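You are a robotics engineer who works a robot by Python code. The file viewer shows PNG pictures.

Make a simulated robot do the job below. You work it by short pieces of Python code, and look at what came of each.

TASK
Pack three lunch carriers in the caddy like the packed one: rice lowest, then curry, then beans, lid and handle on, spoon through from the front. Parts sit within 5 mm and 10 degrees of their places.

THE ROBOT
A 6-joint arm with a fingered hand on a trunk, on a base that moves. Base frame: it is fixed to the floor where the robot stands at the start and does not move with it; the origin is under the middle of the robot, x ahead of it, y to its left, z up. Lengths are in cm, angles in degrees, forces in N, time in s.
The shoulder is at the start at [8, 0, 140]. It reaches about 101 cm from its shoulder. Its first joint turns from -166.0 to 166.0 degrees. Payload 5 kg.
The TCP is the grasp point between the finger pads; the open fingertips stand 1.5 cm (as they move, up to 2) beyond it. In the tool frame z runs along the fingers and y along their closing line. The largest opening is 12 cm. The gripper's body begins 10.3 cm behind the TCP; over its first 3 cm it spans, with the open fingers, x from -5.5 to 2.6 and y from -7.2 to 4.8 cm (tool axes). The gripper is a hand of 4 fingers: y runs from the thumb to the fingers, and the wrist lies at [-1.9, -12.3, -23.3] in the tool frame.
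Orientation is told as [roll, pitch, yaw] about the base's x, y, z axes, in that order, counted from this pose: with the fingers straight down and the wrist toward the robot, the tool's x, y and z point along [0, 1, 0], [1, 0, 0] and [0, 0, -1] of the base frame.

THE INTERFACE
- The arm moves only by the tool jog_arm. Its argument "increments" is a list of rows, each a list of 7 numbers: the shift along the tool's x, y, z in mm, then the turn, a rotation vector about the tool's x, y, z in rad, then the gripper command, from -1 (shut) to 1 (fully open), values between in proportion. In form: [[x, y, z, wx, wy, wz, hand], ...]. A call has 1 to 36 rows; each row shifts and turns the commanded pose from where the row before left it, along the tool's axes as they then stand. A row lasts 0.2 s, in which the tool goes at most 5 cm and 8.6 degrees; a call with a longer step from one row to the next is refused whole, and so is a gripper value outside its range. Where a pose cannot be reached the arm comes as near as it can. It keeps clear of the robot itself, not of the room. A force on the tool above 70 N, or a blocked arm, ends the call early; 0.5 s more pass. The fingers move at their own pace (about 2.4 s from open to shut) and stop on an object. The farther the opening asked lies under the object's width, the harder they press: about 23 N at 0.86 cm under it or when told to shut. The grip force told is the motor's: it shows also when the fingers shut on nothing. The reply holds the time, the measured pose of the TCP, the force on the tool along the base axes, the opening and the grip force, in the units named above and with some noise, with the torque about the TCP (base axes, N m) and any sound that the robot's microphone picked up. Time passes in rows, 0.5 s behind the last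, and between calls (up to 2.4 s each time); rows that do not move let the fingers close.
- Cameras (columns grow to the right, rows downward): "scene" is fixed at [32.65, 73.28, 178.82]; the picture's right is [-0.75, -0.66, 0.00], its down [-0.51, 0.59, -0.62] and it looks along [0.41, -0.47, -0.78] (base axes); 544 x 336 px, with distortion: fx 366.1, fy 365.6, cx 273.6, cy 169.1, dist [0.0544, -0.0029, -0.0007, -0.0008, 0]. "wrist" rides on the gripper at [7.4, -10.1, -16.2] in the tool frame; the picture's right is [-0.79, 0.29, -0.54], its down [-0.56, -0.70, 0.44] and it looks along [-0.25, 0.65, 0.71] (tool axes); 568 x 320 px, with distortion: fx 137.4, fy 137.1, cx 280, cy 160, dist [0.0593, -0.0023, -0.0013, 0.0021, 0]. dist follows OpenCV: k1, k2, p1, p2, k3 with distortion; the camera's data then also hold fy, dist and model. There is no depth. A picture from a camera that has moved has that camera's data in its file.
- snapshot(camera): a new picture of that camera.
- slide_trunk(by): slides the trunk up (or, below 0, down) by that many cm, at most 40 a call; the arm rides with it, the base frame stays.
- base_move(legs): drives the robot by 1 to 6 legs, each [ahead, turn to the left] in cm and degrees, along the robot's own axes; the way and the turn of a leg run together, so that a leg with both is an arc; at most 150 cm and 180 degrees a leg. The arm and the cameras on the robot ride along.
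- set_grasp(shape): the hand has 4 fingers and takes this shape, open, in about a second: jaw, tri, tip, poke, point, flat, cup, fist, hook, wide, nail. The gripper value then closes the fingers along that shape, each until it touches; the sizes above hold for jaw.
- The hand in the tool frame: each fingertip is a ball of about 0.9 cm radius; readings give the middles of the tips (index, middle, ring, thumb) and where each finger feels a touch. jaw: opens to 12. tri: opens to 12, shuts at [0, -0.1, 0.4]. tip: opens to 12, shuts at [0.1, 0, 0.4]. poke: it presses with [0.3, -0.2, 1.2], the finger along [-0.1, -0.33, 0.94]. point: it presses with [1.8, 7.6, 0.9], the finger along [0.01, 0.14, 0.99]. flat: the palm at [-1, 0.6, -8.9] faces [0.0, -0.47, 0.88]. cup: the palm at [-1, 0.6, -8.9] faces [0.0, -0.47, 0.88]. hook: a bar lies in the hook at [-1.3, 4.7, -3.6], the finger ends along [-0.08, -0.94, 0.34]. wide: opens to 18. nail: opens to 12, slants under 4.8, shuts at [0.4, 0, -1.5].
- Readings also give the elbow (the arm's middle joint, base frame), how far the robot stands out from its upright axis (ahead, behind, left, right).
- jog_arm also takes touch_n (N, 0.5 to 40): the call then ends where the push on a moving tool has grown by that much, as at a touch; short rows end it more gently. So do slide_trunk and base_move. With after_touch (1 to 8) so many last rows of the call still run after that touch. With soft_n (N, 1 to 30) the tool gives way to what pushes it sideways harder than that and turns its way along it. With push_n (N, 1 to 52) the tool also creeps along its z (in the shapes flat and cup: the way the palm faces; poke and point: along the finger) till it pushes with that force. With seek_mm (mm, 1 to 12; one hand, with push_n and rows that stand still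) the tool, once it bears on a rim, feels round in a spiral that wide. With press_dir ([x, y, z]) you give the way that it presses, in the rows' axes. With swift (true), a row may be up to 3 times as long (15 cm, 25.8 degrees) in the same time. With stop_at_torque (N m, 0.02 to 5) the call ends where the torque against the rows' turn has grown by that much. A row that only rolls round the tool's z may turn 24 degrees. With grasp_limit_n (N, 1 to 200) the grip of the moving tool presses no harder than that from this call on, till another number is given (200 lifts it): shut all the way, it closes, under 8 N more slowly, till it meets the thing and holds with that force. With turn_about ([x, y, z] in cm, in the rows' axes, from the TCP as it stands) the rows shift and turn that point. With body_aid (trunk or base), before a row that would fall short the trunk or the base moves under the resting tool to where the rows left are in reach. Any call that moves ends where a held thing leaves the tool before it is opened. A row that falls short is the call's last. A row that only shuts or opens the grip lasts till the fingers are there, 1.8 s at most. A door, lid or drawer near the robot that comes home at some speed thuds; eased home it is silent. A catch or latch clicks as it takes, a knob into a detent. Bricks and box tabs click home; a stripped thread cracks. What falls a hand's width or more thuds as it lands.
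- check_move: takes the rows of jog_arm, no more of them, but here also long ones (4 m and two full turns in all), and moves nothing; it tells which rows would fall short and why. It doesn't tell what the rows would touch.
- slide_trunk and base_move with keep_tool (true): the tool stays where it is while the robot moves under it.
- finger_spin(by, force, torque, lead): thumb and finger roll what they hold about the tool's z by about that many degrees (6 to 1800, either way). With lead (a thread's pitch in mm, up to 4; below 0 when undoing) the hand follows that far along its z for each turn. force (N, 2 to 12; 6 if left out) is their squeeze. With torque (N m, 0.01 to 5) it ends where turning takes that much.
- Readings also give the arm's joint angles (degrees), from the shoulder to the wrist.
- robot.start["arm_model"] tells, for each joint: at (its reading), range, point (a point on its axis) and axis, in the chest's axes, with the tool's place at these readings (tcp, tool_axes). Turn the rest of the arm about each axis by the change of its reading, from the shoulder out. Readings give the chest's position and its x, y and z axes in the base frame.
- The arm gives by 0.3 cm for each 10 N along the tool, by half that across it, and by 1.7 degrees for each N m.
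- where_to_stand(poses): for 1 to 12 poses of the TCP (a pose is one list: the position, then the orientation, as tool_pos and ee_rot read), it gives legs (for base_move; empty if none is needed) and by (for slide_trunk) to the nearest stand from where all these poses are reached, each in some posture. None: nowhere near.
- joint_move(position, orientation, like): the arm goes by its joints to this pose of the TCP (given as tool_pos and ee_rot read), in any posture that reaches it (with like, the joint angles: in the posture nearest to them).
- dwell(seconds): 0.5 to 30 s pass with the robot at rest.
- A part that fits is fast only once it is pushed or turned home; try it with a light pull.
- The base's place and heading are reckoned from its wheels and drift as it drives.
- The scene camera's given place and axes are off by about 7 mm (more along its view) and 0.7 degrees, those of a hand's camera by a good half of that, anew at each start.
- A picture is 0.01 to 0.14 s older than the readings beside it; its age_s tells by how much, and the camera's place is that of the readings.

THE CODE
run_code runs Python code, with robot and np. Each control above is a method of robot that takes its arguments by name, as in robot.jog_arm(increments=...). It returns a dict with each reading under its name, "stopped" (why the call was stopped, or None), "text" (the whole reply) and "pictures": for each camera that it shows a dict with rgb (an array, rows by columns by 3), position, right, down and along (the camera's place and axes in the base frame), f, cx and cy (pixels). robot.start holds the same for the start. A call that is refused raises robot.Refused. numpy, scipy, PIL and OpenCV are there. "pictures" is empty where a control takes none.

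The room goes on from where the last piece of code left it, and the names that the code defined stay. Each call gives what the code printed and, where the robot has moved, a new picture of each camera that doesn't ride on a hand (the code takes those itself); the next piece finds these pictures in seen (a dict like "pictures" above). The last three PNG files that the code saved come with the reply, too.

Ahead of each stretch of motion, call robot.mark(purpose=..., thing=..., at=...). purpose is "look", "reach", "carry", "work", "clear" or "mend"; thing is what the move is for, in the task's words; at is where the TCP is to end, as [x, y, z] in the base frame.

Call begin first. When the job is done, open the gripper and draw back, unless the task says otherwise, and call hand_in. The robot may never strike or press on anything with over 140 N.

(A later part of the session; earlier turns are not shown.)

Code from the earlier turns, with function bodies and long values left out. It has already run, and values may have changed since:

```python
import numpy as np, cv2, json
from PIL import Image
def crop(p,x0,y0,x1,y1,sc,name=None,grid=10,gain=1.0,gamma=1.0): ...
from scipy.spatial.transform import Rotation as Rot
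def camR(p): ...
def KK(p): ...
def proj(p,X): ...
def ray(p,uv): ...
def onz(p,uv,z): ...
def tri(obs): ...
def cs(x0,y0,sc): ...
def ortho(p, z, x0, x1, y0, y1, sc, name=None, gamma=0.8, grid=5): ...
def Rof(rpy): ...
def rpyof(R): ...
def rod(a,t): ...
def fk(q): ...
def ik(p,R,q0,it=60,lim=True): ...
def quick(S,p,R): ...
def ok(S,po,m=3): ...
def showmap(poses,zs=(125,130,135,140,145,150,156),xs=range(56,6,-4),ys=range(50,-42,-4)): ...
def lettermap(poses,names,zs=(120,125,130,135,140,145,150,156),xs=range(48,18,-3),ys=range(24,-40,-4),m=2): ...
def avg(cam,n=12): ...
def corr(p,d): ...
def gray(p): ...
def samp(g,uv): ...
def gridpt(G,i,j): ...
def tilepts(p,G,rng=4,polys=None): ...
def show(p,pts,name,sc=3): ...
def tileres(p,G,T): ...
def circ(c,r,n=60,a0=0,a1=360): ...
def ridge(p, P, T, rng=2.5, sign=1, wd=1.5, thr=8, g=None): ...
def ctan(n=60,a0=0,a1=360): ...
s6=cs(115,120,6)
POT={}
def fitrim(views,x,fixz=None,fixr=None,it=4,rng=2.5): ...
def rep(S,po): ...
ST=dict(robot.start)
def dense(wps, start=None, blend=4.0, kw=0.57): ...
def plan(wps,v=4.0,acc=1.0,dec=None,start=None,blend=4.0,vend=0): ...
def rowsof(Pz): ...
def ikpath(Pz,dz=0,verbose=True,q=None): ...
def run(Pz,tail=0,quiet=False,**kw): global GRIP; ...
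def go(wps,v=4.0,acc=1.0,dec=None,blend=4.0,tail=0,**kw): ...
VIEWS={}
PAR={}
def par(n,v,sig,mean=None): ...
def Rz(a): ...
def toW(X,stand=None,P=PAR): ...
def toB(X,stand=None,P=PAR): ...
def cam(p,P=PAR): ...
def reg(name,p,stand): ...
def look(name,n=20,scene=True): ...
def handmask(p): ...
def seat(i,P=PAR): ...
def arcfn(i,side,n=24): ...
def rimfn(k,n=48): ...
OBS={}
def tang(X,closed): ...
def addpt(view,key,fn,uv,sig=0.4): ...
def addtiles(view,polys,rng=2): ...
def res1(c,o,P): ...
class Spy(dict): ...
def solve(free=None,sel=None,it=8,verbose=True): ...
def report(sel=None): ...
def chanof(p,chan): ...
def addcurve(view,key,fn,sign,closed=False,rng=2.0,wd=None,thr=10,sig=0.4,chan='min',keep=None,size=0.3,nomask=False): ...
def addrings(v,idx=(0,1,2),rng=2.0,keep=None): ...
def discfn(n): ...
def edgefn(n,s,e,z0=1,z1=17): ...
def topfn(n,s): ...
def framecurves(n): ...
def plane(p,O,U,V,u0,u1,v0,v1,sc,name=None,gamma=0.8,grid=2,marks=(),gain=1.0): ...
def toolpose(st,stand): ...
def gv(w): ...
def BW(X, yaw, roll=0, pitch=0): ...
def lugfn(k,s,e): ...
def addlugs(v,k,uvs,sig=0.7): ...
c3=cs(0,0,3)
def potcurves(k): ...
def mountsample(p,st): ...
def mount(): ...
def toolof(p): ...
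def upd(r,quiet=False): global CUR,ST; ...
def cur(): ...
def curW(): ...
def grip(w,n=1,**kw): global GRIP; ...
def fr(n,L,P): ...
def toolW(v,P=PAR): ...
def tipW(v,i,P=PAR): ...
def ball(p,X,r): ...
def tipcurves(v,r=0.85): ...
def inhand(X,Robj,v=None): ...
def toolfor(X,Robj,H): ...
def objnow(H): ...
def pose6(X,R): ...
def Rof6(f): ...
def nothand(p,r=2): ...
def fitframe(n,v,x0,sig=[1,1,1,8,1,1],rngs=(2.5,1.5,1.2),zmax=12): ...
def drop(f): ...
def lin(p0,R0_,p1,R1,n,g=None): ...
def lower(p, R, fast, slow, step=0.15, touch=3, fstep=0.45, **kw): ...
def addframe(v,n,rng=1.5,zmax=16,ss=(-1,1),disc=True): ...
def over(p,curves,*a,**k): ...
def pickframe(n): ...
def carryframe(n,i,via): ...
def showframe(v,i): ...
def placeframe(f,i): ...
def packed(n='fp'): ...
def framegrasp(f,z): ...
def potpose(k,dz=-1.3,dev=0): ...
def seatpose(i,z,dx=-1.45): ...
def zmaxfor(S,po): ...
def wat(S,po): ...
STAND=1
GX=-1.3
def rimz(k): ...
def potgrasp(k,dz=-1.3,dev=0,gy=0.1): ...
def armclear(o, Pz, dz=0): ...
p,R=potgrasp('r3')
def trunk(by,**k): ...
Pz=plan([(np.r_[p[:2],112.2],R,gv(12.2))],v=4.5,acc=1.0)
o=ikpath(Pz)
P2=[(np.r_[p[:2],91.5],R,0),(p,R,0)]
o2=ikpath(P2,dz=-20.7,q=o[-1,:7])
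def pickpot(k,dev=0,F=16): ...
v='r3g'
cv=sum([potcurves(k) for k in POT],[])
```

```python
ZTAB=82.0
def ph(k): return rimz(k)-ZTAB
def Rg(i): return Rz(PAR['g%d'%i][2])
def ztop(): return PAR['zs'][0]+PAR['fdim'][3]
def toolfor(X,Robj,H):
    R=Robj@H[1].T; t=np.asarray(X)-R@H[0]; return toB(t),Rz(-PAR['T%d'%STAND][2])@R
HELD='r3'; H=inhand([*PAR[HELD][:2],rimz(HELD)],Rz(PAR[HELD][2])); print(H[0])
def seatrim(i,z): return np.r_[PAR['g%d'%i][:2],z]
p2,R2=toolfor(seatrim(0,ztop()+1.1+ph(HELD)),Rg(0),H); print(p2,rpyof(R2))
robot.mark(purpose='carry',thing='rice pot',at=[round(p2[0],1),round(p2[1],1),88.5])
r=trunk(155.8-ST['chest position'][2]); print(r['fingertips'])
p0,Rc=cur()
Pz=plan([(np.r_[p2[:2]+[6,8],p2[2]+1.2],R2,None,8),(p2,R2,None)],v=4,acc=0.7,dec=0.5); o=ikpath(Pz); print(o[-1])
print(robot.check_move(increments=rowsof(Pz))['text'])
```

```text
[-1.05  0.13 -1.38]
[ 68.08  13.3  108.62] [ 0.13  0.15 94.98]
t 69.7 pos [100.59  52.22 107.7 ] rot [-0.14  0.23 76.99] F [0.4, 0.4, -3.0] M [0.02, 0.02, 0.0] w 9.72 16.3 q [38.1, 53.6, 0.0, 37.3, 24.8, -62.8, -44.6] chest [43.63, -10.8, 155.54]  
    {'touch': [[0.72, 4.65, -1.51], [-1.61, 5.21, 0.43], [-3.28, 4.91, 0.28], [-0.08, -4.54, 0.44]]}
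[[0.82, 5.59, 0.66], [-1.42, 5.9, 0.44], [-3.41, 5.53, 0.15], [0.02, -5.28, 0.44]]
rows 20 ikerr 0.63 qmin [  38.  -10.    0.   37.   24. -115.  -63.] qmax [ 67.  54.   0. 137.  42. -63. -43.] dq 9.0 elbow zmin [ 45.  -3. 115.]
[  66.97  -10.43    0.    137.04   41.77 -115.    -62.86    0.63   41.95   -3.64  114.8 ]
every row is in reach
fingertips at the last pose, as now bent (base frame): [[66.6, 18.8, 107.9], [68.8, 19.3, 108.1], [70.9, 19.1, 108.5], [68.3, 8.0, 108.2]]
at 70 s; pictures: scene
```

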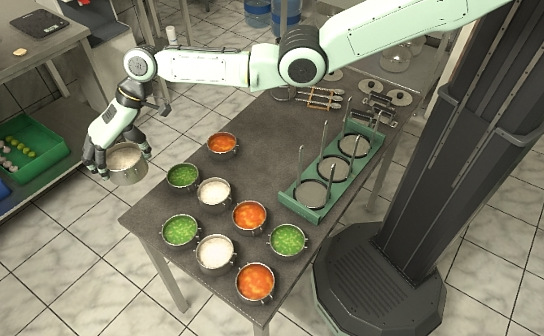

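```python
print(ST['trunk travel left (down, up)'])
def q6(S,zS,X,yaw,pitch=0,roll=0,heading=70):
    # joint angles for a shoulder place in the world (no limits)
    CA=Rz(heading); cp=np.r_[S,zS]-CA@[8,0,0]
    q,e=ik(CA.T@(np.array(X)-cp),CA.T@Rz(yaw)@Rof([roll,pitch,0]),[50,0,0,120,35,-100,-50],it=100,lim=False); return q,e
for S in[(44.87,-2.22),(44.4,-4.2),(43.9,-6.1)]:
    for zS in(155.54,156.0):
        print(S,zS,[round(q6(S,zS,[68.0,13.8,z],94)[0][5],1) for z in(109.8,108.6,108.0,107.5,106.5,105)])
for S in[(43.5,-16),(43,-18),(42,-20),(41,-22),(39,-22)]:
    print(S,[round(q6(S,156,[68.8,0.5,z],95)[0][5],1) for z in(109.5,108.3,107.5)],{k:zmaxfor(S,potpose(k)) for k in('r1','r2','b3','c2')},zmaxfor(S,potpose('b3',dev=-20)))
for S in[(35,-30),(33,-32),(33,-34),(30,-32),(28,-32),(30,-35)]:
    print(S,[round(q6(S,156,[69.6,-13,z],93.5,heading=50)[0][5],1) for z in(109.5,108.3,107.5)],{k:zmaxfor(S,potpose(k)) for k in('c1','c2','b1')})
```

```text
[-83.7, 0.3]
(44.87, -2.22) 155.54 [np.float64(-117.7), np.float64(-115.9), np.float64(-115.0), np.float64(-114.2), np.float64(-112.7), np.float64(-110.5)]
(44.87, -2.22) 156.0 [np.float64(-117.0), np.float64(-115.2), np.float64(-114.3), np.float64(-113.6), np.float64(-112.1), np.float64(-109.8)]
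(44.4, -4.2) 155.54 [np.float64(-115.7), np.float64(-113.9), np.float64(-113.0), np.float64(-112.2), np.float64(-110.7), np.float64(-108.5)]
(44.4, -4.2) 156.0 [np.float64(-115.0), np.float64(-113.2), np.float64(-112.3), np.float64(-111.5), np.float64(-110.0), np.float64(-107.8)]
(43.9, -6.1) 155.54 [np.float64(-114.0), np.float64(-112.1), np.float64(-111.2), np.float64(-110.4), np.float64(-108.9), np.float64(-106.7)]
(43.9, -6.1) 156.0 [np.float64(-113.2), np.float64(-111.4), np.float64(-110.5), np.float64(-109.7), np.float64(-108.2), np.float64(-106.0)]
(43.5, -16) [np.float64(-117.1), np.float64(-115.3), np.float64(-114.2)] {'r1': np.float64(144.0), 'r2': np.float64(150.0), 'b3': np.float64(126.0), 'c2': np.float64(156.0)} 134.0
(43, -18) [np.float64(-115.2), np.float64(-113.4), np.float64(-112.2)] {'r1': np.float64(140.0), 'r2': np.float64(147.0), 'b3': np.float64(118.0), 'c2': np.float64(156.0)} 130.0
(42, -20) [np.float64(-113.4), np.float64(-111.7), np.float64(-110.5)] {'r1': np.float64(135.0), 'r2': np.float64(143.0), 'b3': 0, 'c2': np.float64(156.0)} 121.0
(41, -22) [np.float64(-111.8), np.float64(-110.1), np.float64(-108.9)] {'r1': np.float64(128.0), 'r2': np.float64(139.0), 'b3': 0, 'c2': np.float64(156.0)} 0
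(39, -22) [np.float64(-112.1), np.float64(-110.4), np.float64(-109.3)] {'r1': np.float64(123.0), 'r2': np.float64(135.0), 'b3': 0, 'c2': np.float64(156.0)} 0
(35, -30) [np.float64(-116.0), np.float64(-114.4), np.float64(-113.4)] {'c1': np.float64(133.0), 'c2': np.float64(145.0), 'b1': np.float64(145.0)}
(33, -32) [np.float64(-114.0), np.float64(-112.5), np.float64(-111.4)] {'c1': np.float64(124.0), 'c2': np.float64(139.0), 'b1': np.float64(140.0)}
(33, -34) [np.float64(-112.4), np.float64(-110.8), np.float64(-109.8)] {'c1': 0, 'c2': np.float64(135.0), 'b1': np.float64(137.0)}
(30, -32) [np.float64(-113.3), np.float64(-111.8), np.float64(-110.8)] {'c1': np.float64(117.0), 'c2': np.float64(135.0), 'b1': np.float64(136.0)}
(28, -32) [np.float64(-112.7), np.float64(-111.3), np.float64(-110.3)] {'c1': 0, 'c2': np.float64(131.0), 'b1': np.float64(133.0)}
(30, -35) [np.float64(-111.0), np.float64(-109.5), np.float64(-108.5)] {'c1': 0, 'c2': np.float64(127.0), 'b1': np.float64(130.0)}
at 70 s; pictures: none, as the robot has not moved
```

```python
def entry(i,dy,hb,dx=0):
    # tool pose with the pot's bottom hb above the strap tops, dy to the left of the frame
    return toolfor(seatrim(i,ztop()+hb+ph(HELD))+Rg(i)@[dx,dy,0],Rg(i),H)
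p2,R2=entry(0,3.4,0.8)
Pz=plan([(p2+[4,11,1.0],R2,None,8),(p2,R2,None)],v=4,acc=0.7,dec=0.5); o=ikpath(Pz)
r=run(Pz,tail=1); print(r['fingertips'])
v='r3h'; look(v)
def hp(L,P): f=P['hp']; return np.atleast_2d(L)@Rof6(f).T+f[:3]
def hrim(P): return hp(circ([0,0,0],P['pz'][3],48),P)
def hlug(s,e): return lambda P: hp([s*P['lug'][0],e*P['lug'][1],-P['lug'][2]],P)
def hbot(P): return hp(circ([0,0,-ph(HELD)],5.02,48),P)
def hcurves(): return [hrim(PAR),(hbot(PAR),2)]+[(hlug(s,e)(PAR),1) for s in(-1,1) for e in(-1,1)]
def gcurves(col=3): return [(c if not isinstance(c,tuple) else c[0],col) for n in('g0','g1','g2') for c in framecurves(n)]
def showpot(v):
    cv=hcurves()+gcurves(); u=np.round(proj(cam(v+'_s'),PAR['hp'][:3])[0]).astype(int)
    over(cam(v),cv,(200,140,330,290),8,'b.png'); over(cam(v+'_s'),cv,(u[0]-45,u[1]-35,u[0]+45,u[1]+65),10,'c.png')
par('hp',pose6(*objnow(H)),[.3,.3,.3,3,1.5,1.5]); showpot(v)
over(cam(v),hcurves()+gcurves()+sum([potcurves(k) for k in POT if k!='r3'],[]),(0,0,568,320),3,'a.png',grid=20)
```

```text
rows 19 ikerr 0.00 qmin [  38.  -10.    0.   37.   24. -112.  -58.] qmax [ 60.  54.   0. 136.  39. -63. -42.] dq 10.0 elbow zmin [ 45.  -3. 115.]
t 73.8 pos [ 67.62  16.67 108.26] rot [ 0.07 -0.13 94.71] F [-1.0, -0.9, -4.1] M [-0.04, 0.02, -0.02] w 9.62 16.0 q [59.7, -10.4, 0.0, 136.1, 39.5, -111.3, -58.3] chest [43.59, -10.93, 155.56]  
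    {'touch': [[0.28, 4.88, 0.74], [-1.65, 5.36, 0.31], [-3.36, 4.97, 0.2], [-0.15, -4.55, 0.45]]}
[[0.73, 5.53, 0.59], [-1.51, 5.87, 0.46], [-3.62, 5.45, 0.07], [-0.01, -5.16, 0.39]]
at 74 s; pictures: scene, b.png, c.png, a.png
```

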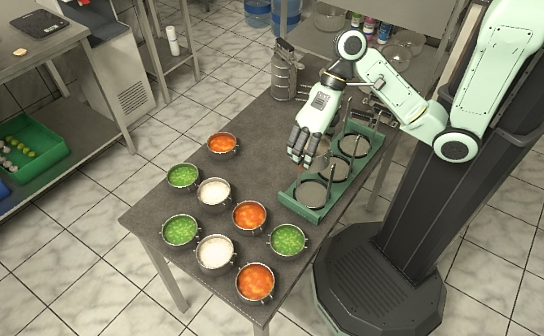

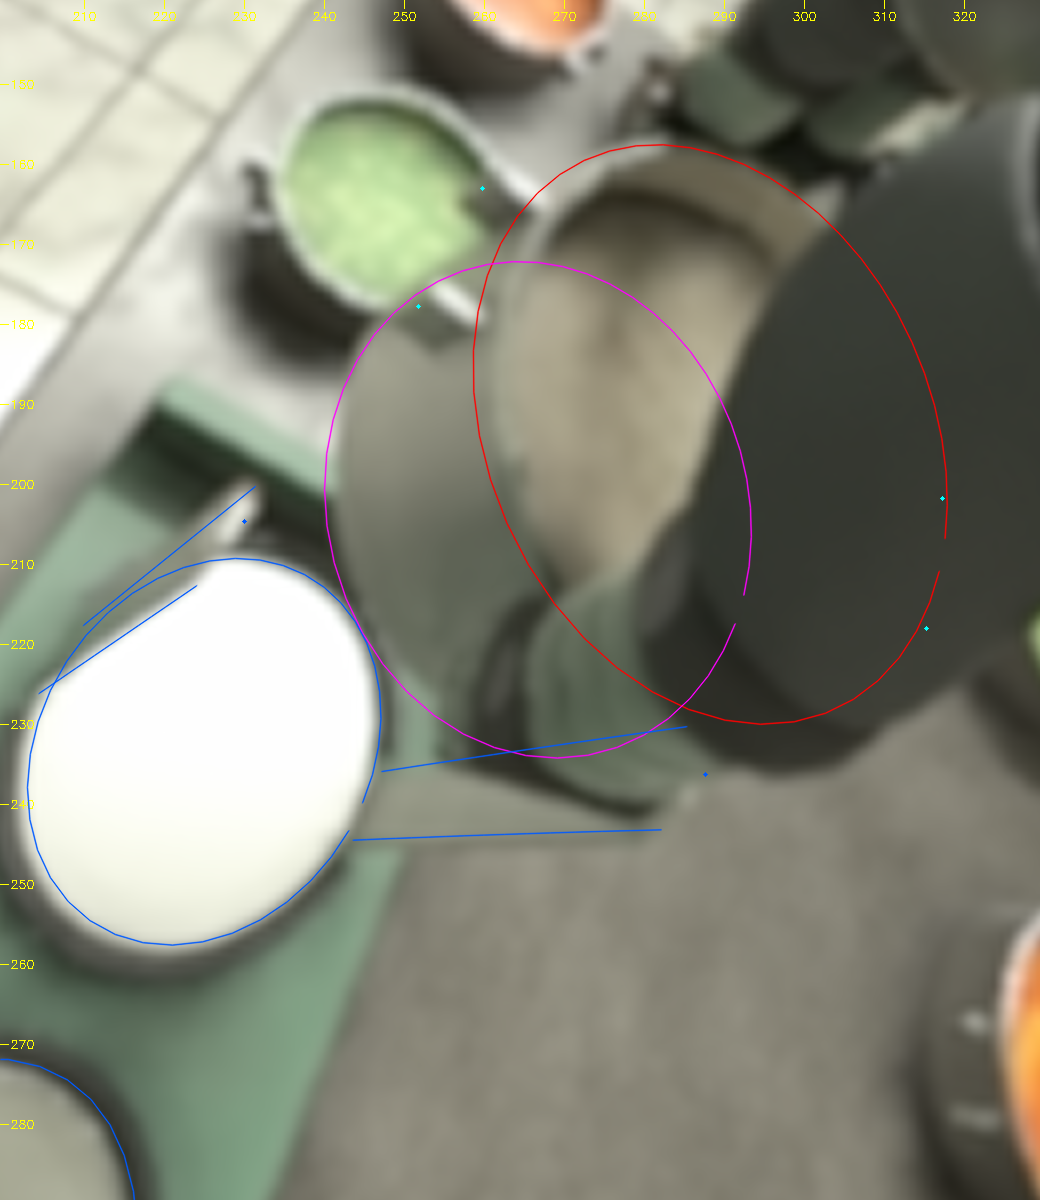

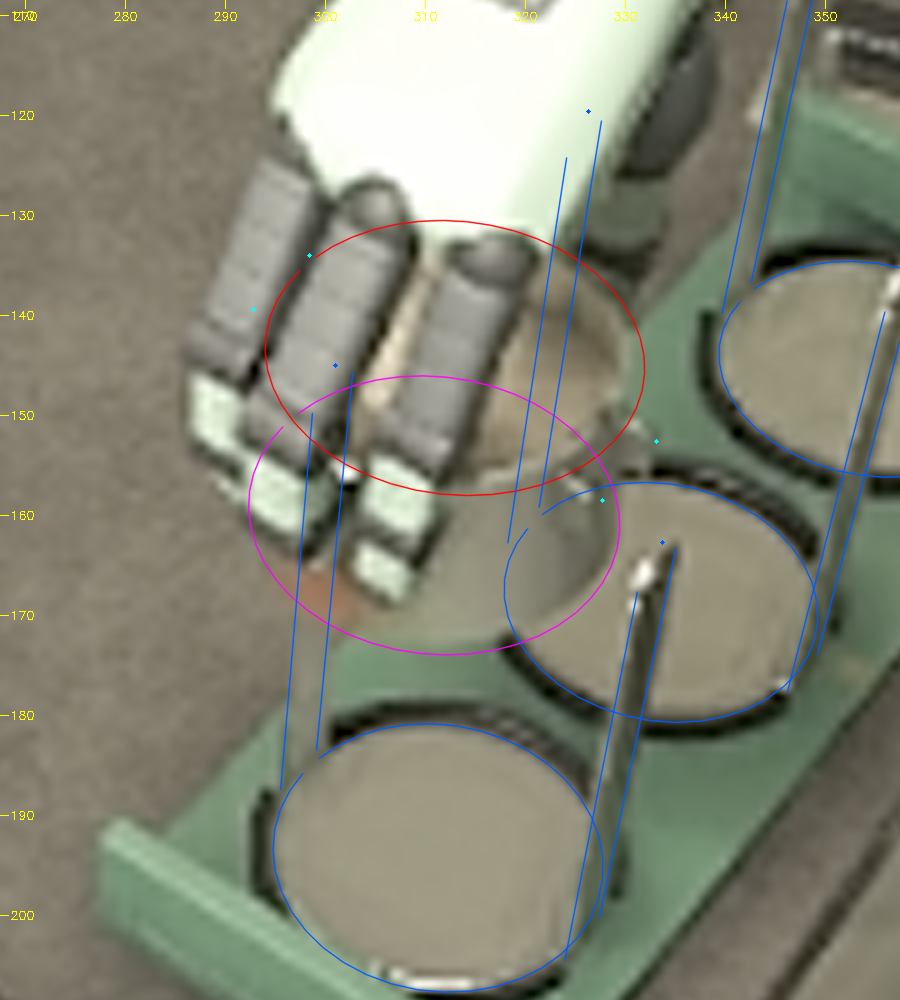

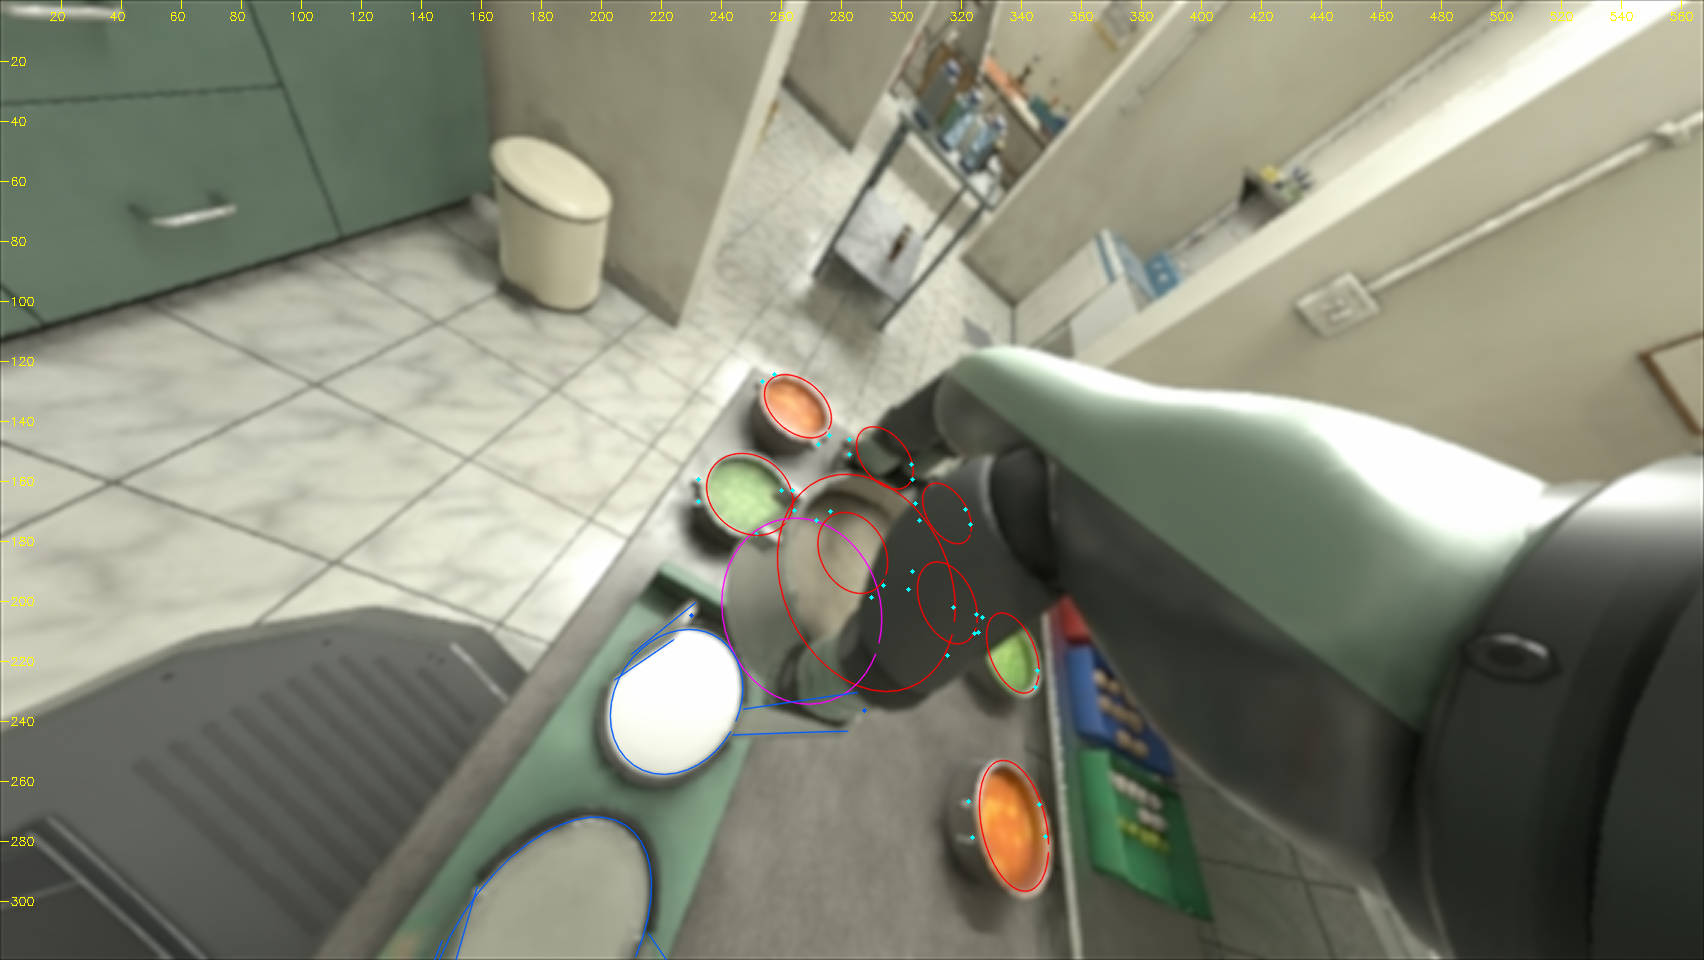

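```python
a=crop(cam('r3g'),235,148,305,232,11,gamma=0.8); b=crop(cam('r3h'),235,148,305,232,11,gamma=0.8)
Image.fromarray(np.hstack([a,b])).save('a.png')
crop(cam('r3h_s'),282,125,342,180,18,'b.png',gamma=0.8);
```

```text
at 74 s; pictures: a.png, b.png
```

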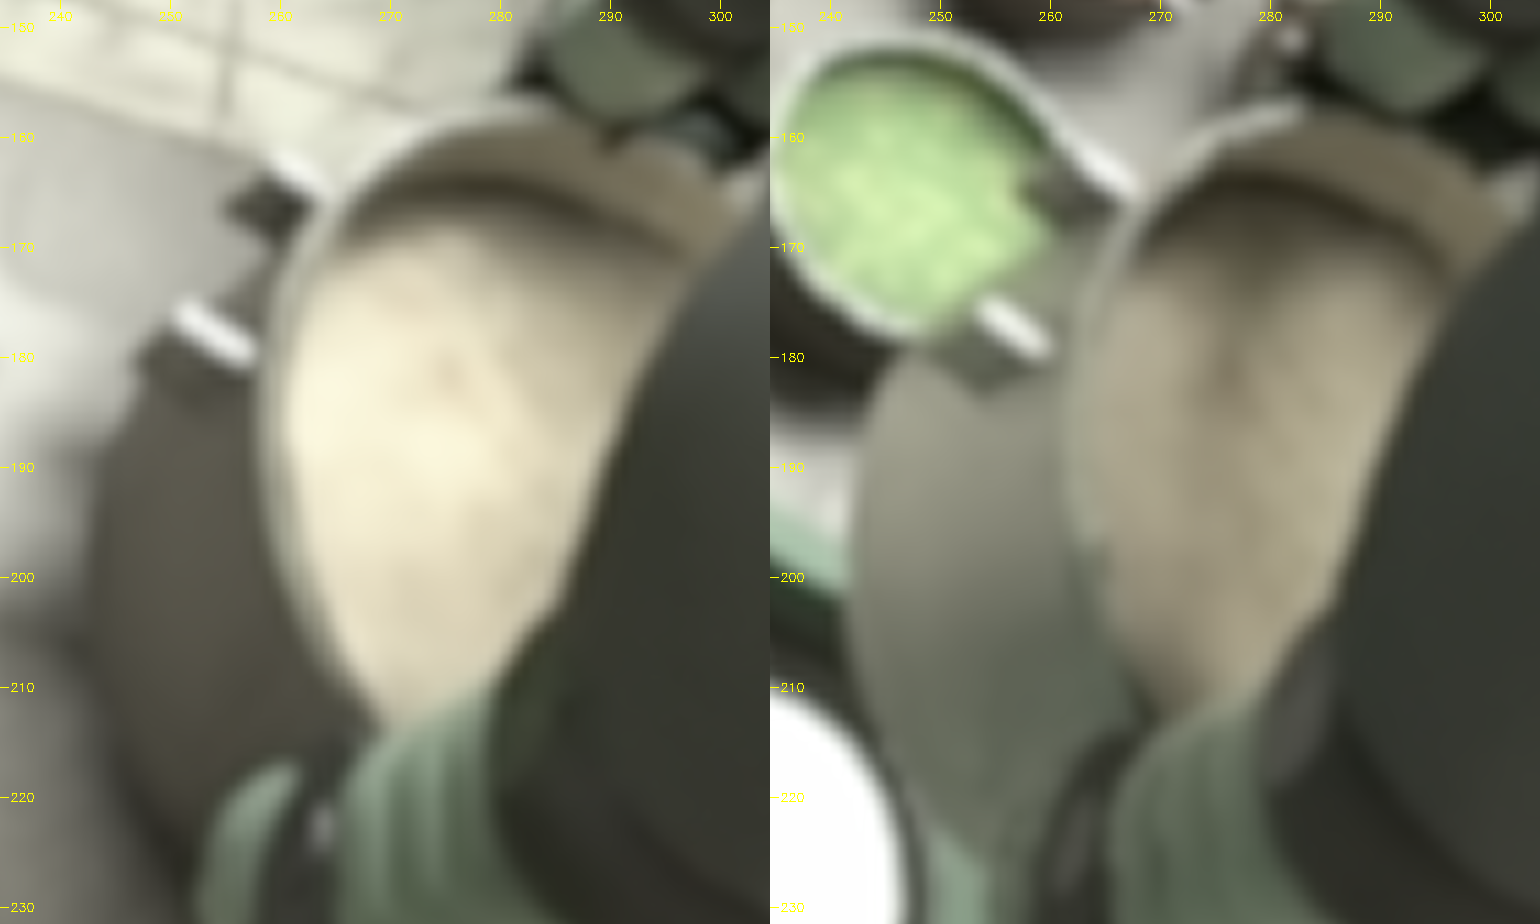

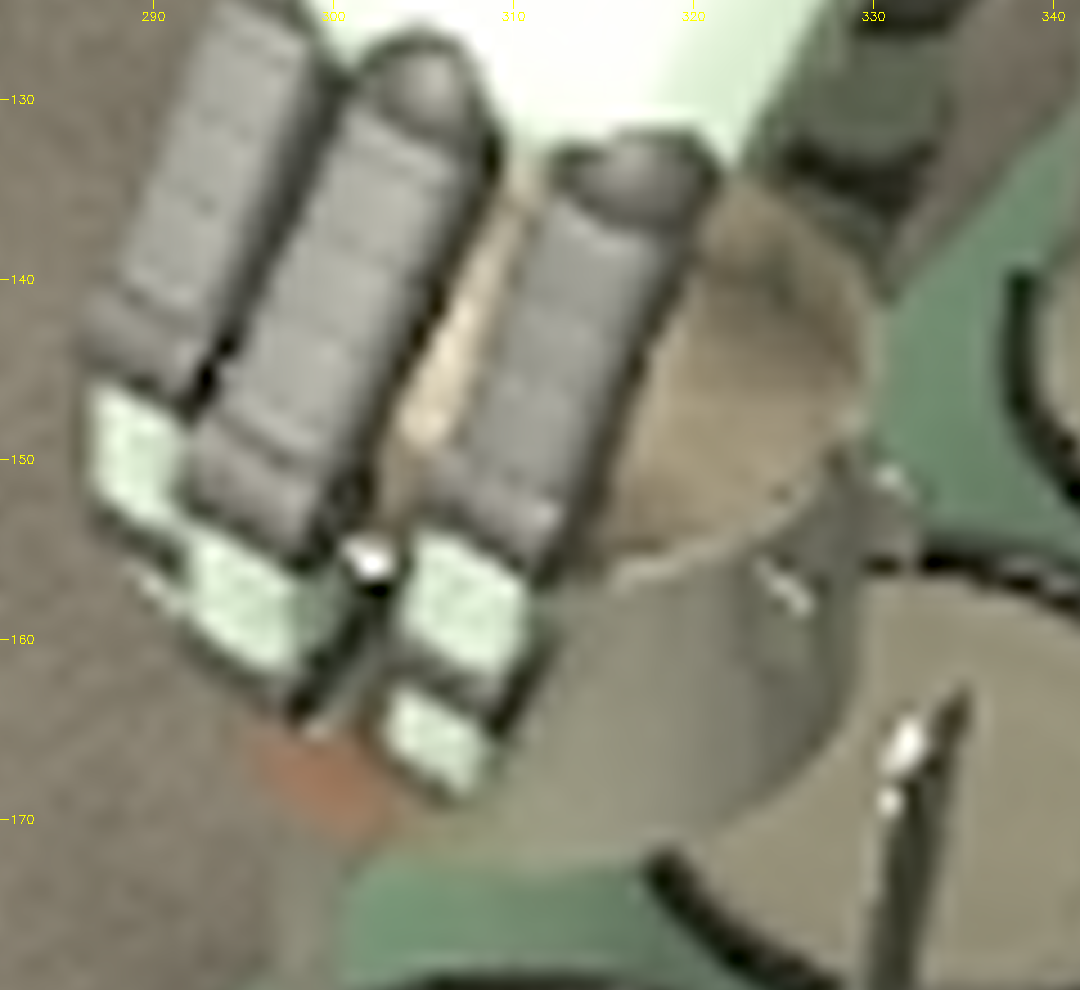

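```python
def res1(c,o,P):
    if o[0]=='c': return ((proj(c,o[1](P)[o[4]])-o[2])*o[3]).sum(1)/o[5]
    if o[0]=='p': return (proj(c,o[1](P))-o[2]).ravel()/o[3]
    if o[0]=='t': return tileres(c,P['G'],o[1])/o[2]
    if o[0]=='f': return np.atleast_1d(o[1](P))/o[2]
    if o[0]=='m':
        U=proj(c,o[1](P)); A=U[:-1];B=U[1:]; D=B-A; out=[]
        for q in o[2]:
            t=np.clip(((q-A)*D).sum(1)/(D*D).sum(1),0,1); d=np.linalg.norm(A+t[:,None]*D-q,axis=1); j=d.argmin()
            out.append((D[j,0]*(q-A[j])[1]-D[j,1]*(q-A[j])[0])/np.linalg.norm(D[j]))
        return np.array(out)/o[3]
def addman(view,key,fn,uvs,sig=0.4,closed=True):
    g=(lambda P:(lambda X:np.vstack([X,X[:1]]))(fn(P))) if closed else fn
    OBS[(view,key)]=('m',g,np.array(uvs,float),sig)
par('pb',[5.0,0.4],[.15,.5])  # body radius, height of the body's lower edge over the table
def botfn(k): return lambda P: circ([*P[k][:2],ZTAB+P['pb'][1]],P['pb'][0],72)
z11=cs(235,148,11); z11b=lambda X,Y:z11(X-770,Y); z18=cs(282,125,18)
addman('r3g','r3bot',botfn('r3'),[z11(88,540),z11(90,650),z11(113,760),z11(160,860)],0.5)
z6=cs(0,0,6)
addman('W0','b1bot',botfn('b1'),[z6(400,441),z6(500,446),z6(590,432),z6(330,424)],1.2)
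addman('W0','c2bot',botfn('c2'),[z6(750,325),z6(820,340),z6(870,338)],1.0)
z9=cs(210,140,9); addman('r3pre','r3bot',botfn('r3'),[z9(218,600),z9(228,700),z9(265,780)],0.5)
addman('S0','c1bot',botfn('c1'),[s6(840,1112),s6(790,1102)],0.7); addman('S0','r1bot',botfn('r1'),[s6(600,934),s6(550,926),s6(650,921)],0.5)
solve(['pb']); report(lambda k:k[1].endswith('bot'))
v='r3h'; VIEWS[v]['mask']=handmask(None)
for k in('b1','c1','c3','b3'): addcurve(v,k,rimfn(k),1,True,size=.2,sig=0.5,keep=lambda X,U:~((U[:,0]>250)&(U[:,0]<300)&(U[:,1]>155)&(U[:,1]<240)))
addframe(v,'g0',zmax=14); addframe(v,'g1',ss=())
addtiles(v,[[(0,120),(150,75),(160,110),(225,115),(235,130),(185,205),(120,198),(0,232)]],2)
solve(verbose=['dW','T1','g0','v_'+v,'pb'])
def hbot(P): return hp(circ([0,0,-(ph(HELD)-PAR['pb'][1])],PAR['pb'][0],72),P)
def addtouch(v,sig=0.12):
    T=np.array([t for t in VIEWS[v]['st']['touch'] if t is not None])
    def f(P):
        t,R=toolW(v,P); L=(T@R.T+t-P['hp'][:3])@Rof6(P['hp']); return np.hypot(L[:,0],L[:,1])-4.98
    OBS[(v,'hptouch')]=('f',f,sig)
par('hp',pose6(*objnow(H)),[.5,.5,.3,3,3,6])
addpt(v,'hpl1',hlug(-1,1),z11b(1100,166),0.6); addpt(v,'hpl2',hlug(-1,-1),z11b(1003,320),0.5)
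addpt(v+'_s','hpl1',hlug(-1,-1),z18(893,482),0.5); addpt(v+'_s','hpl2',hlug(-1,1),z18(793,593),0.5)
addman(v,'hprim',hrim,[z11b(1275,111),z11b(1205,142),z11b(1130,222),z11b(1085,320),z11b(1074,420),z11b(1082,520)],0.4)
addman(v,'hpbot',hbot,[z11b(862,430),z11b(848,540),z11b(852,650),z11b(875,750)],0.5)
addman(v+'_s','hprim',hrim,[z18(640,572),z18(740,545),z18(820,487),z18(872,390),z18(862,305),z18(368,560)],0.4)
addman(v+'_s','hpbot',hbot,[z18(540,872),z18(640,858),z18(740,818),z18(810,760),z18(400,850)],0.5)
addtouch(v)
solve(['hp']); report(lambda k:k[1].startswith('hp')); showpot(v); print(pose6(*objnow(H)))
```

```text
pb [4.91 0.19] +- [0.07 0.16]
('r3g', 'r3bot') 4 med 0.94 rms 1.27 
('W0', 'b1bot') 4 med 0.87 rms 1.02 
('W0', 'c2bot') 3 med 0.16 rms 0.18 
('r3pre', 'r3bot') 3 med 0.43 rms 0.64 
('S0', 'c1bot') 2 med 1.17 rms 1.18 
('S0', 'r1bot') 3 med 1.98 rms 1.76 
T1 [-0.22  0.5  -0.75] +- [0.14 0.14 0.11]
dW [0.21 0.02 0.42 0.19 0.21 0.08] +- [0.1  0.1  0.12 0.04 0.04 0.05]
g0 [69.03 13.95  3.99] +- [0.11 0.11 0.3 ]
pb [4.88 0.28] +- [0.08 0.19]
v_r3h [ 0.06  0.04 -0.01  0.15  0.03 -0.01] +- [0.04 0.04 0.03 0.05 0.04 0.06]
hp [ 69.08  17.5  109.64   2.53   0.6    4.95] +- [0.03 0.04 0.06 0.67 0.78 0.55]
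('r3h', 'hpl1') 2 med 0.78 rms 0.84 [-1.1 -0.5]
('r3h', 'hpl2') 2 med 0.25 rms 0.28 [-0.4 -0.1]
('r3h_s', 'hpl1') 2 med 0.31 rms 0.31 [0.2 0.4]
('r3h_s', 'hpl2') 2 med 0.08 rms 0.11 [0.2 0. ]
('r3h', 'hprim') 6 med 0.19 rms 0.29 
('r3h', 'hpbot') 4 med 0.42 rms 0.65 
('r3h_s', 'hprim') 6 med 0.19 rms 0.19 
('r3h_s', 'hpbot') 5 med 0.31 rms 0.31 
('r3h', 'hptouch') 4 med 0.16 rms 0.17 
[ 68.66  17.4  109.64   3.77   0.28  -0.05]
at 74 s; pictures: b.png, c.png
```

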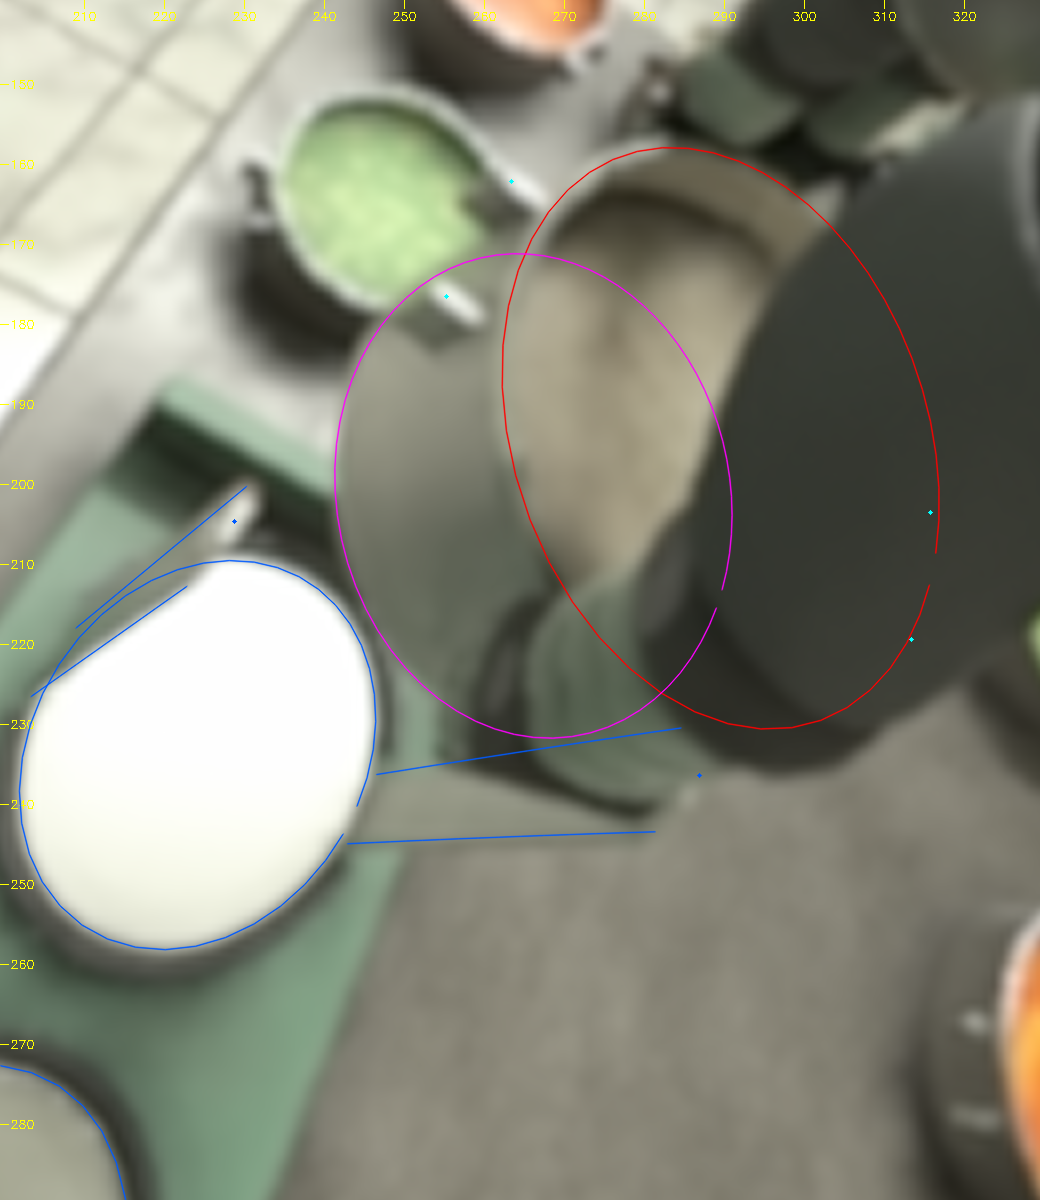

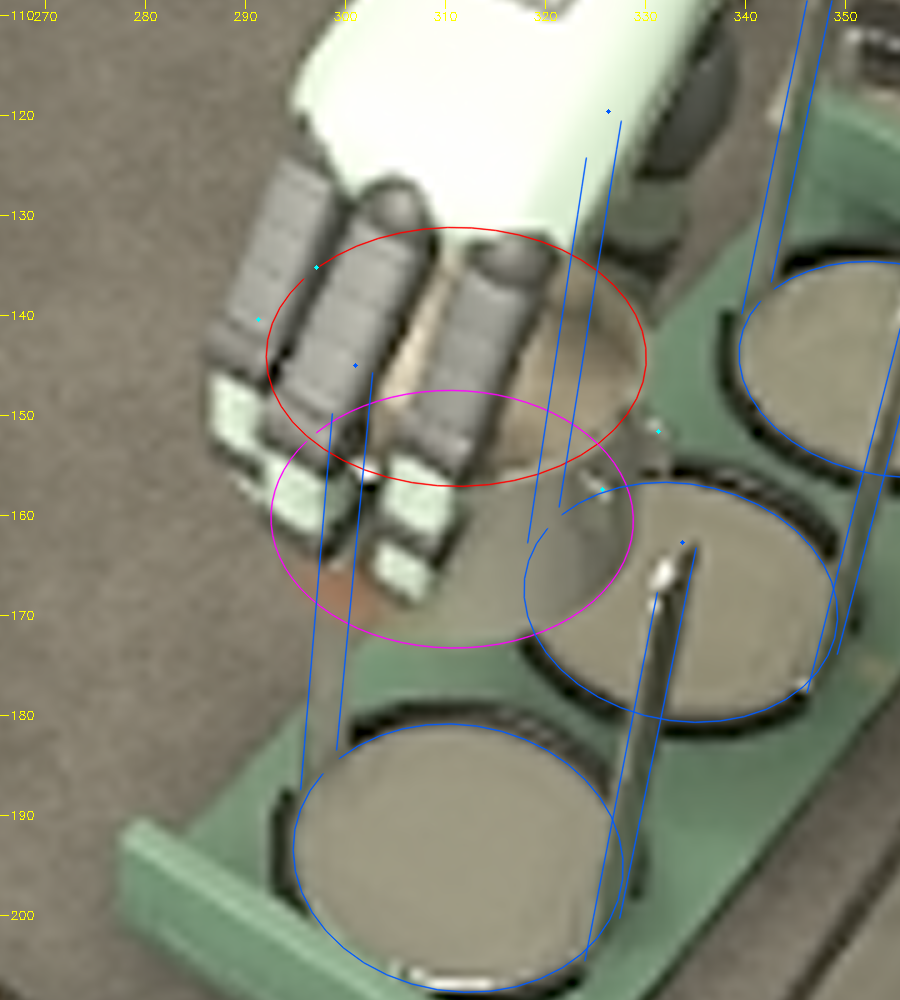

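```python
def setH():
    global H
    f=PAR['hp']; H=inhand(f[:3],Rof6(f)); drop(lambda k:k[1].startswith('hp'))
def potat(i,dy,hb,dx=0,res=0):
    # the pot's mid-height on the frame's axis (+dx,dy), its bottom hb over the strap tops, res degrees of pitch left in it
    Ro=Rg(i)@Rot.from_euler('y',res,degrees=True).as_matrix()
    mid=seatrim(i,ztop()+hb+ph(HELD)/2)+Rg(i)@[dx,dy,0]
    return toolfor(mid+Ro@[0,0,ph(HELD)/2],Ro,H)
setH(); print(H[0])
a=potat(0,2.6,-0.7,res=1.5); b=potat(0,0,-2.0,res=1.5); print(a[0],rpyof(a[1]),b[0])
Pz=plan([(a[0],a[1],None,1.2),(b[0],b[1],None)],v=0.5,acc=0.3); ikpath(Pz)
r=run(Pz,tail=1,touch_n=2.5)
v='r3in'; look(v); par('hp',pose6(*objnow(H)),[.3,.3,.3,2,1.5,3]); print(PAR['hp'],PAR['g0']); showpot(v)
crop(cam(v),235,148,305,232,12,'a.png',gamma=0.8);
```

```text
[-1.48  0.2  -1.38]
[ 67.57  15.67 106.98] [-3.36  0.55 96.2 ] [ 67.79  13.08 105.68]
rows 12 ikerr 0.01 qmin [  60.  -15.    0.  135.   38. -111.  -70.] qmax [  66.  -10.    0.  136.   39. -109.  -58.] dq 1.0 elbow zmin [ 42.  -4. 115.]
t 76.6 pos [ 67.81  13.1  105.85] rot [-3.37  0.74 96.12] F [0.0, 0.1, -3.5] M [-0.03, 0.06, 0.0] w 9.28 15.9 q [66.3, -14.7, 0.0, 135.5, 38.5, -109.6, -70.1] chest [43.6, -10.93, 155.56]  
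    {'touch': [[0.4, 4.91, 0.55], [-1.52, 5.26, 0.39], [-3.42, 4.95, 0.2], [-0.03, -4.5, 0.42]]}
[ 69.13  13.98 107.32   3.92  -0.19   1.49] [69.03 13.95  3.99]
at 77 s; pictures: scene, b.png, c.png, a.png
```

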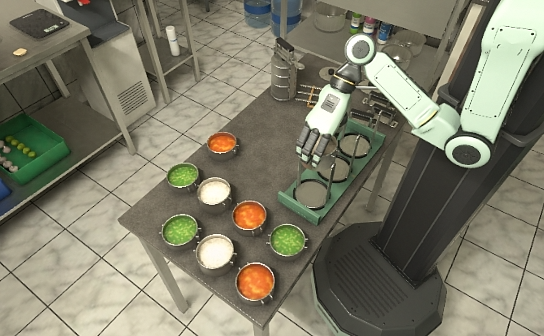

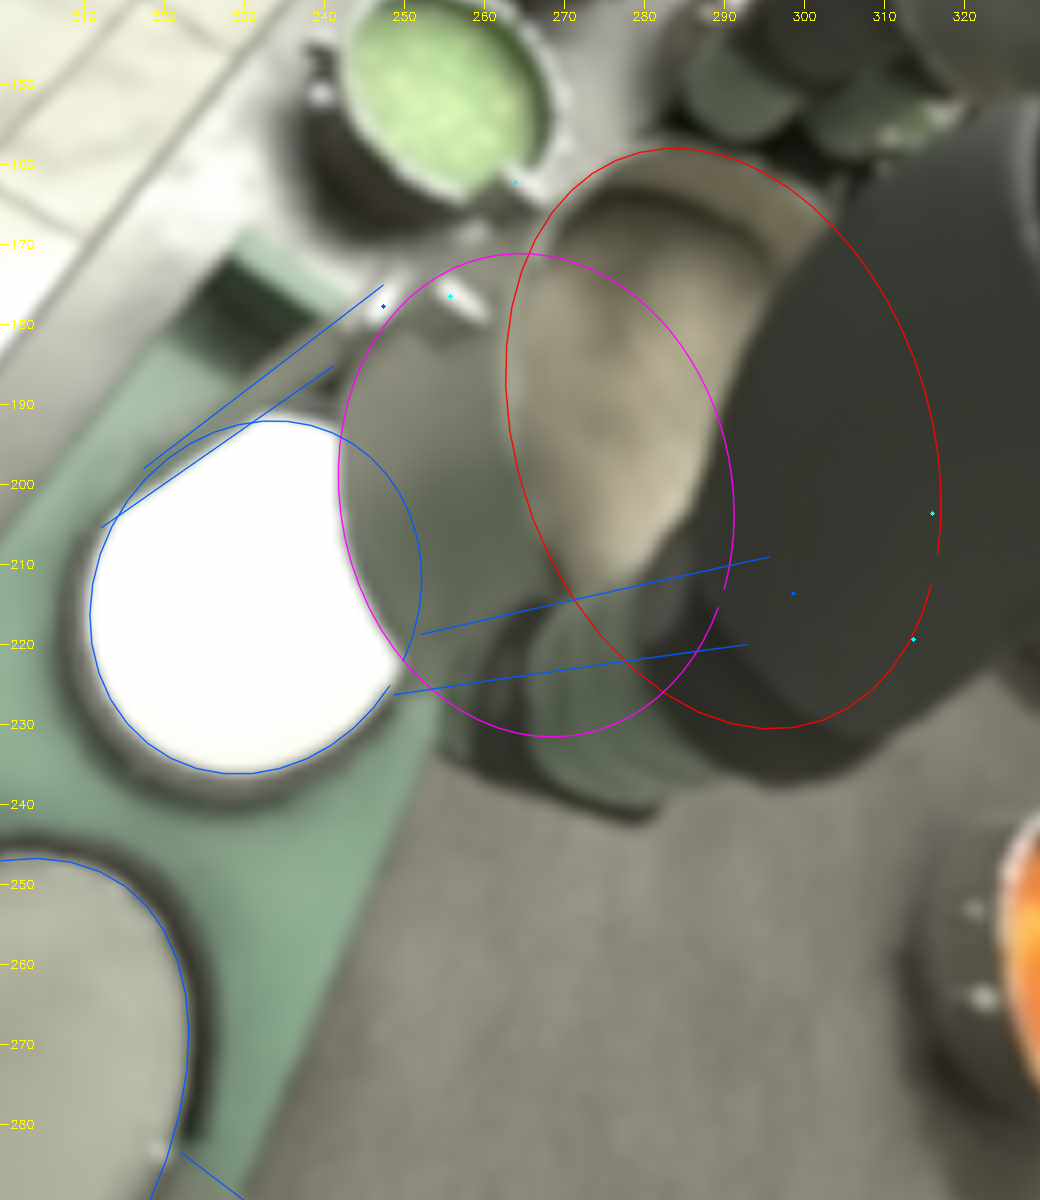

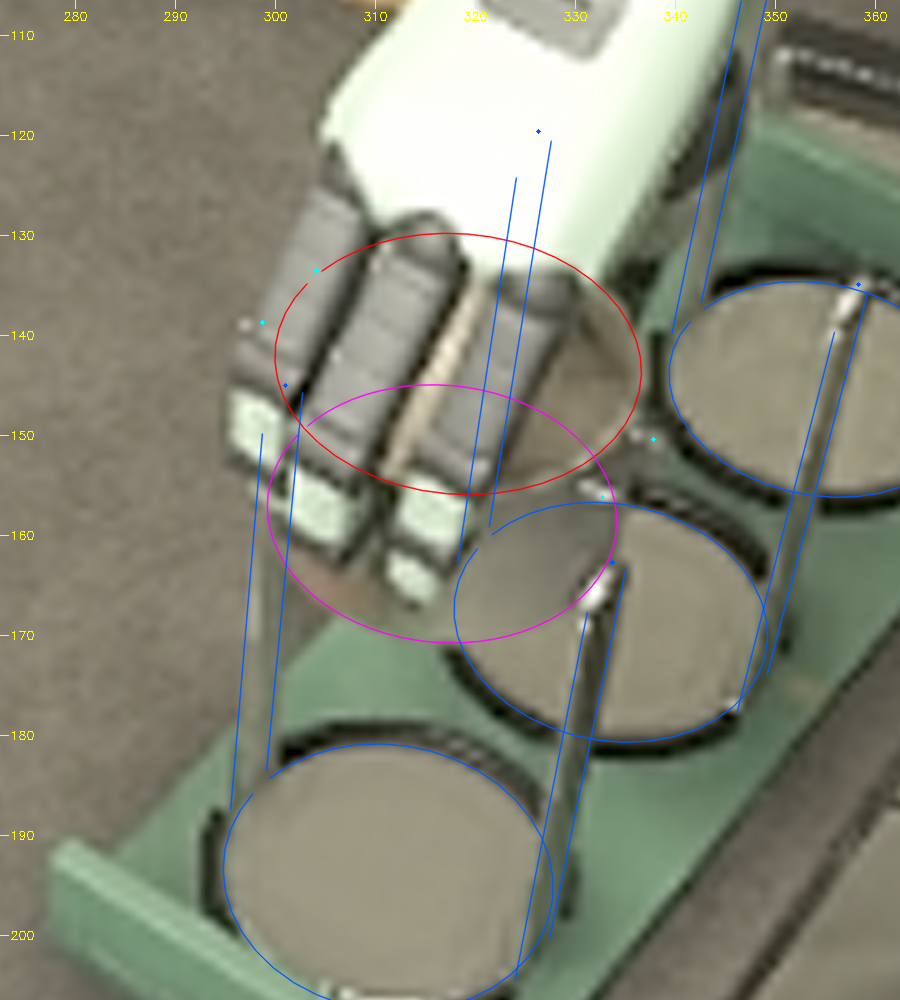

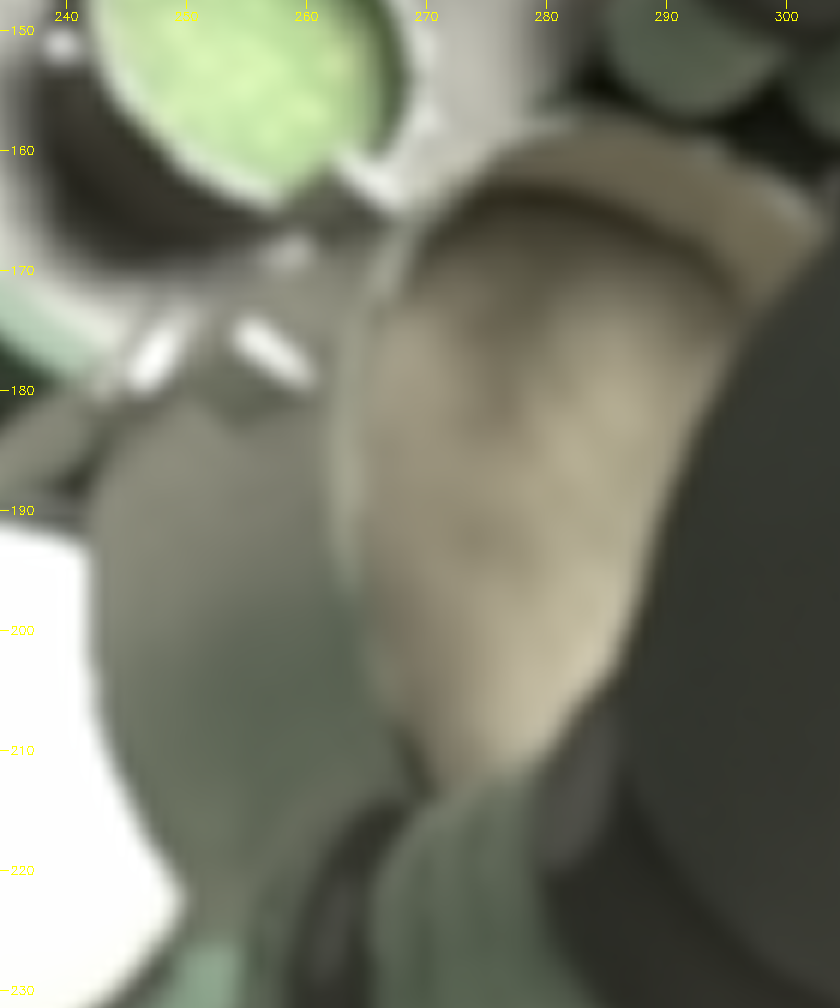

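```python
def potmask():
    m=handmask(None); cv2.fillPoly(m,[np.array([(238,200),(242,178),(252,170),(258,156),(280,152),(310,160),(310,240),(250,240)],np.int32)],1); return m
def locate(v,pots,frames=(0,1),tiles=None,verbose=True):
    VIEWS[v]['mask']=potmask()
    for rng in(2,1.3):
        for k in pots: addcurve(v,k,rimfn(k),1,True,rng=rng,size=.2,sig=0.5)
        for i in frames: addframe(v,'g%d'%i,rng=rng,zmax=16)
        if tiles: addtiles(v,tiles,2)
        solve(['v_'+v],verbose=verbose and rng==1.3)
locate(v,('b1','c1','c3','b3'))
crop(cam(v+'_s'),287,125,347,180,18,'a.png',gamma=0.8);
```

```text
v_r3in [ 0.07  0.04 -0.13 -0.06 -0.   -0.02] +- [0.02 0.02 0.03 0.05 0.05 0.04]
at 77 s; pictures: a.png
```

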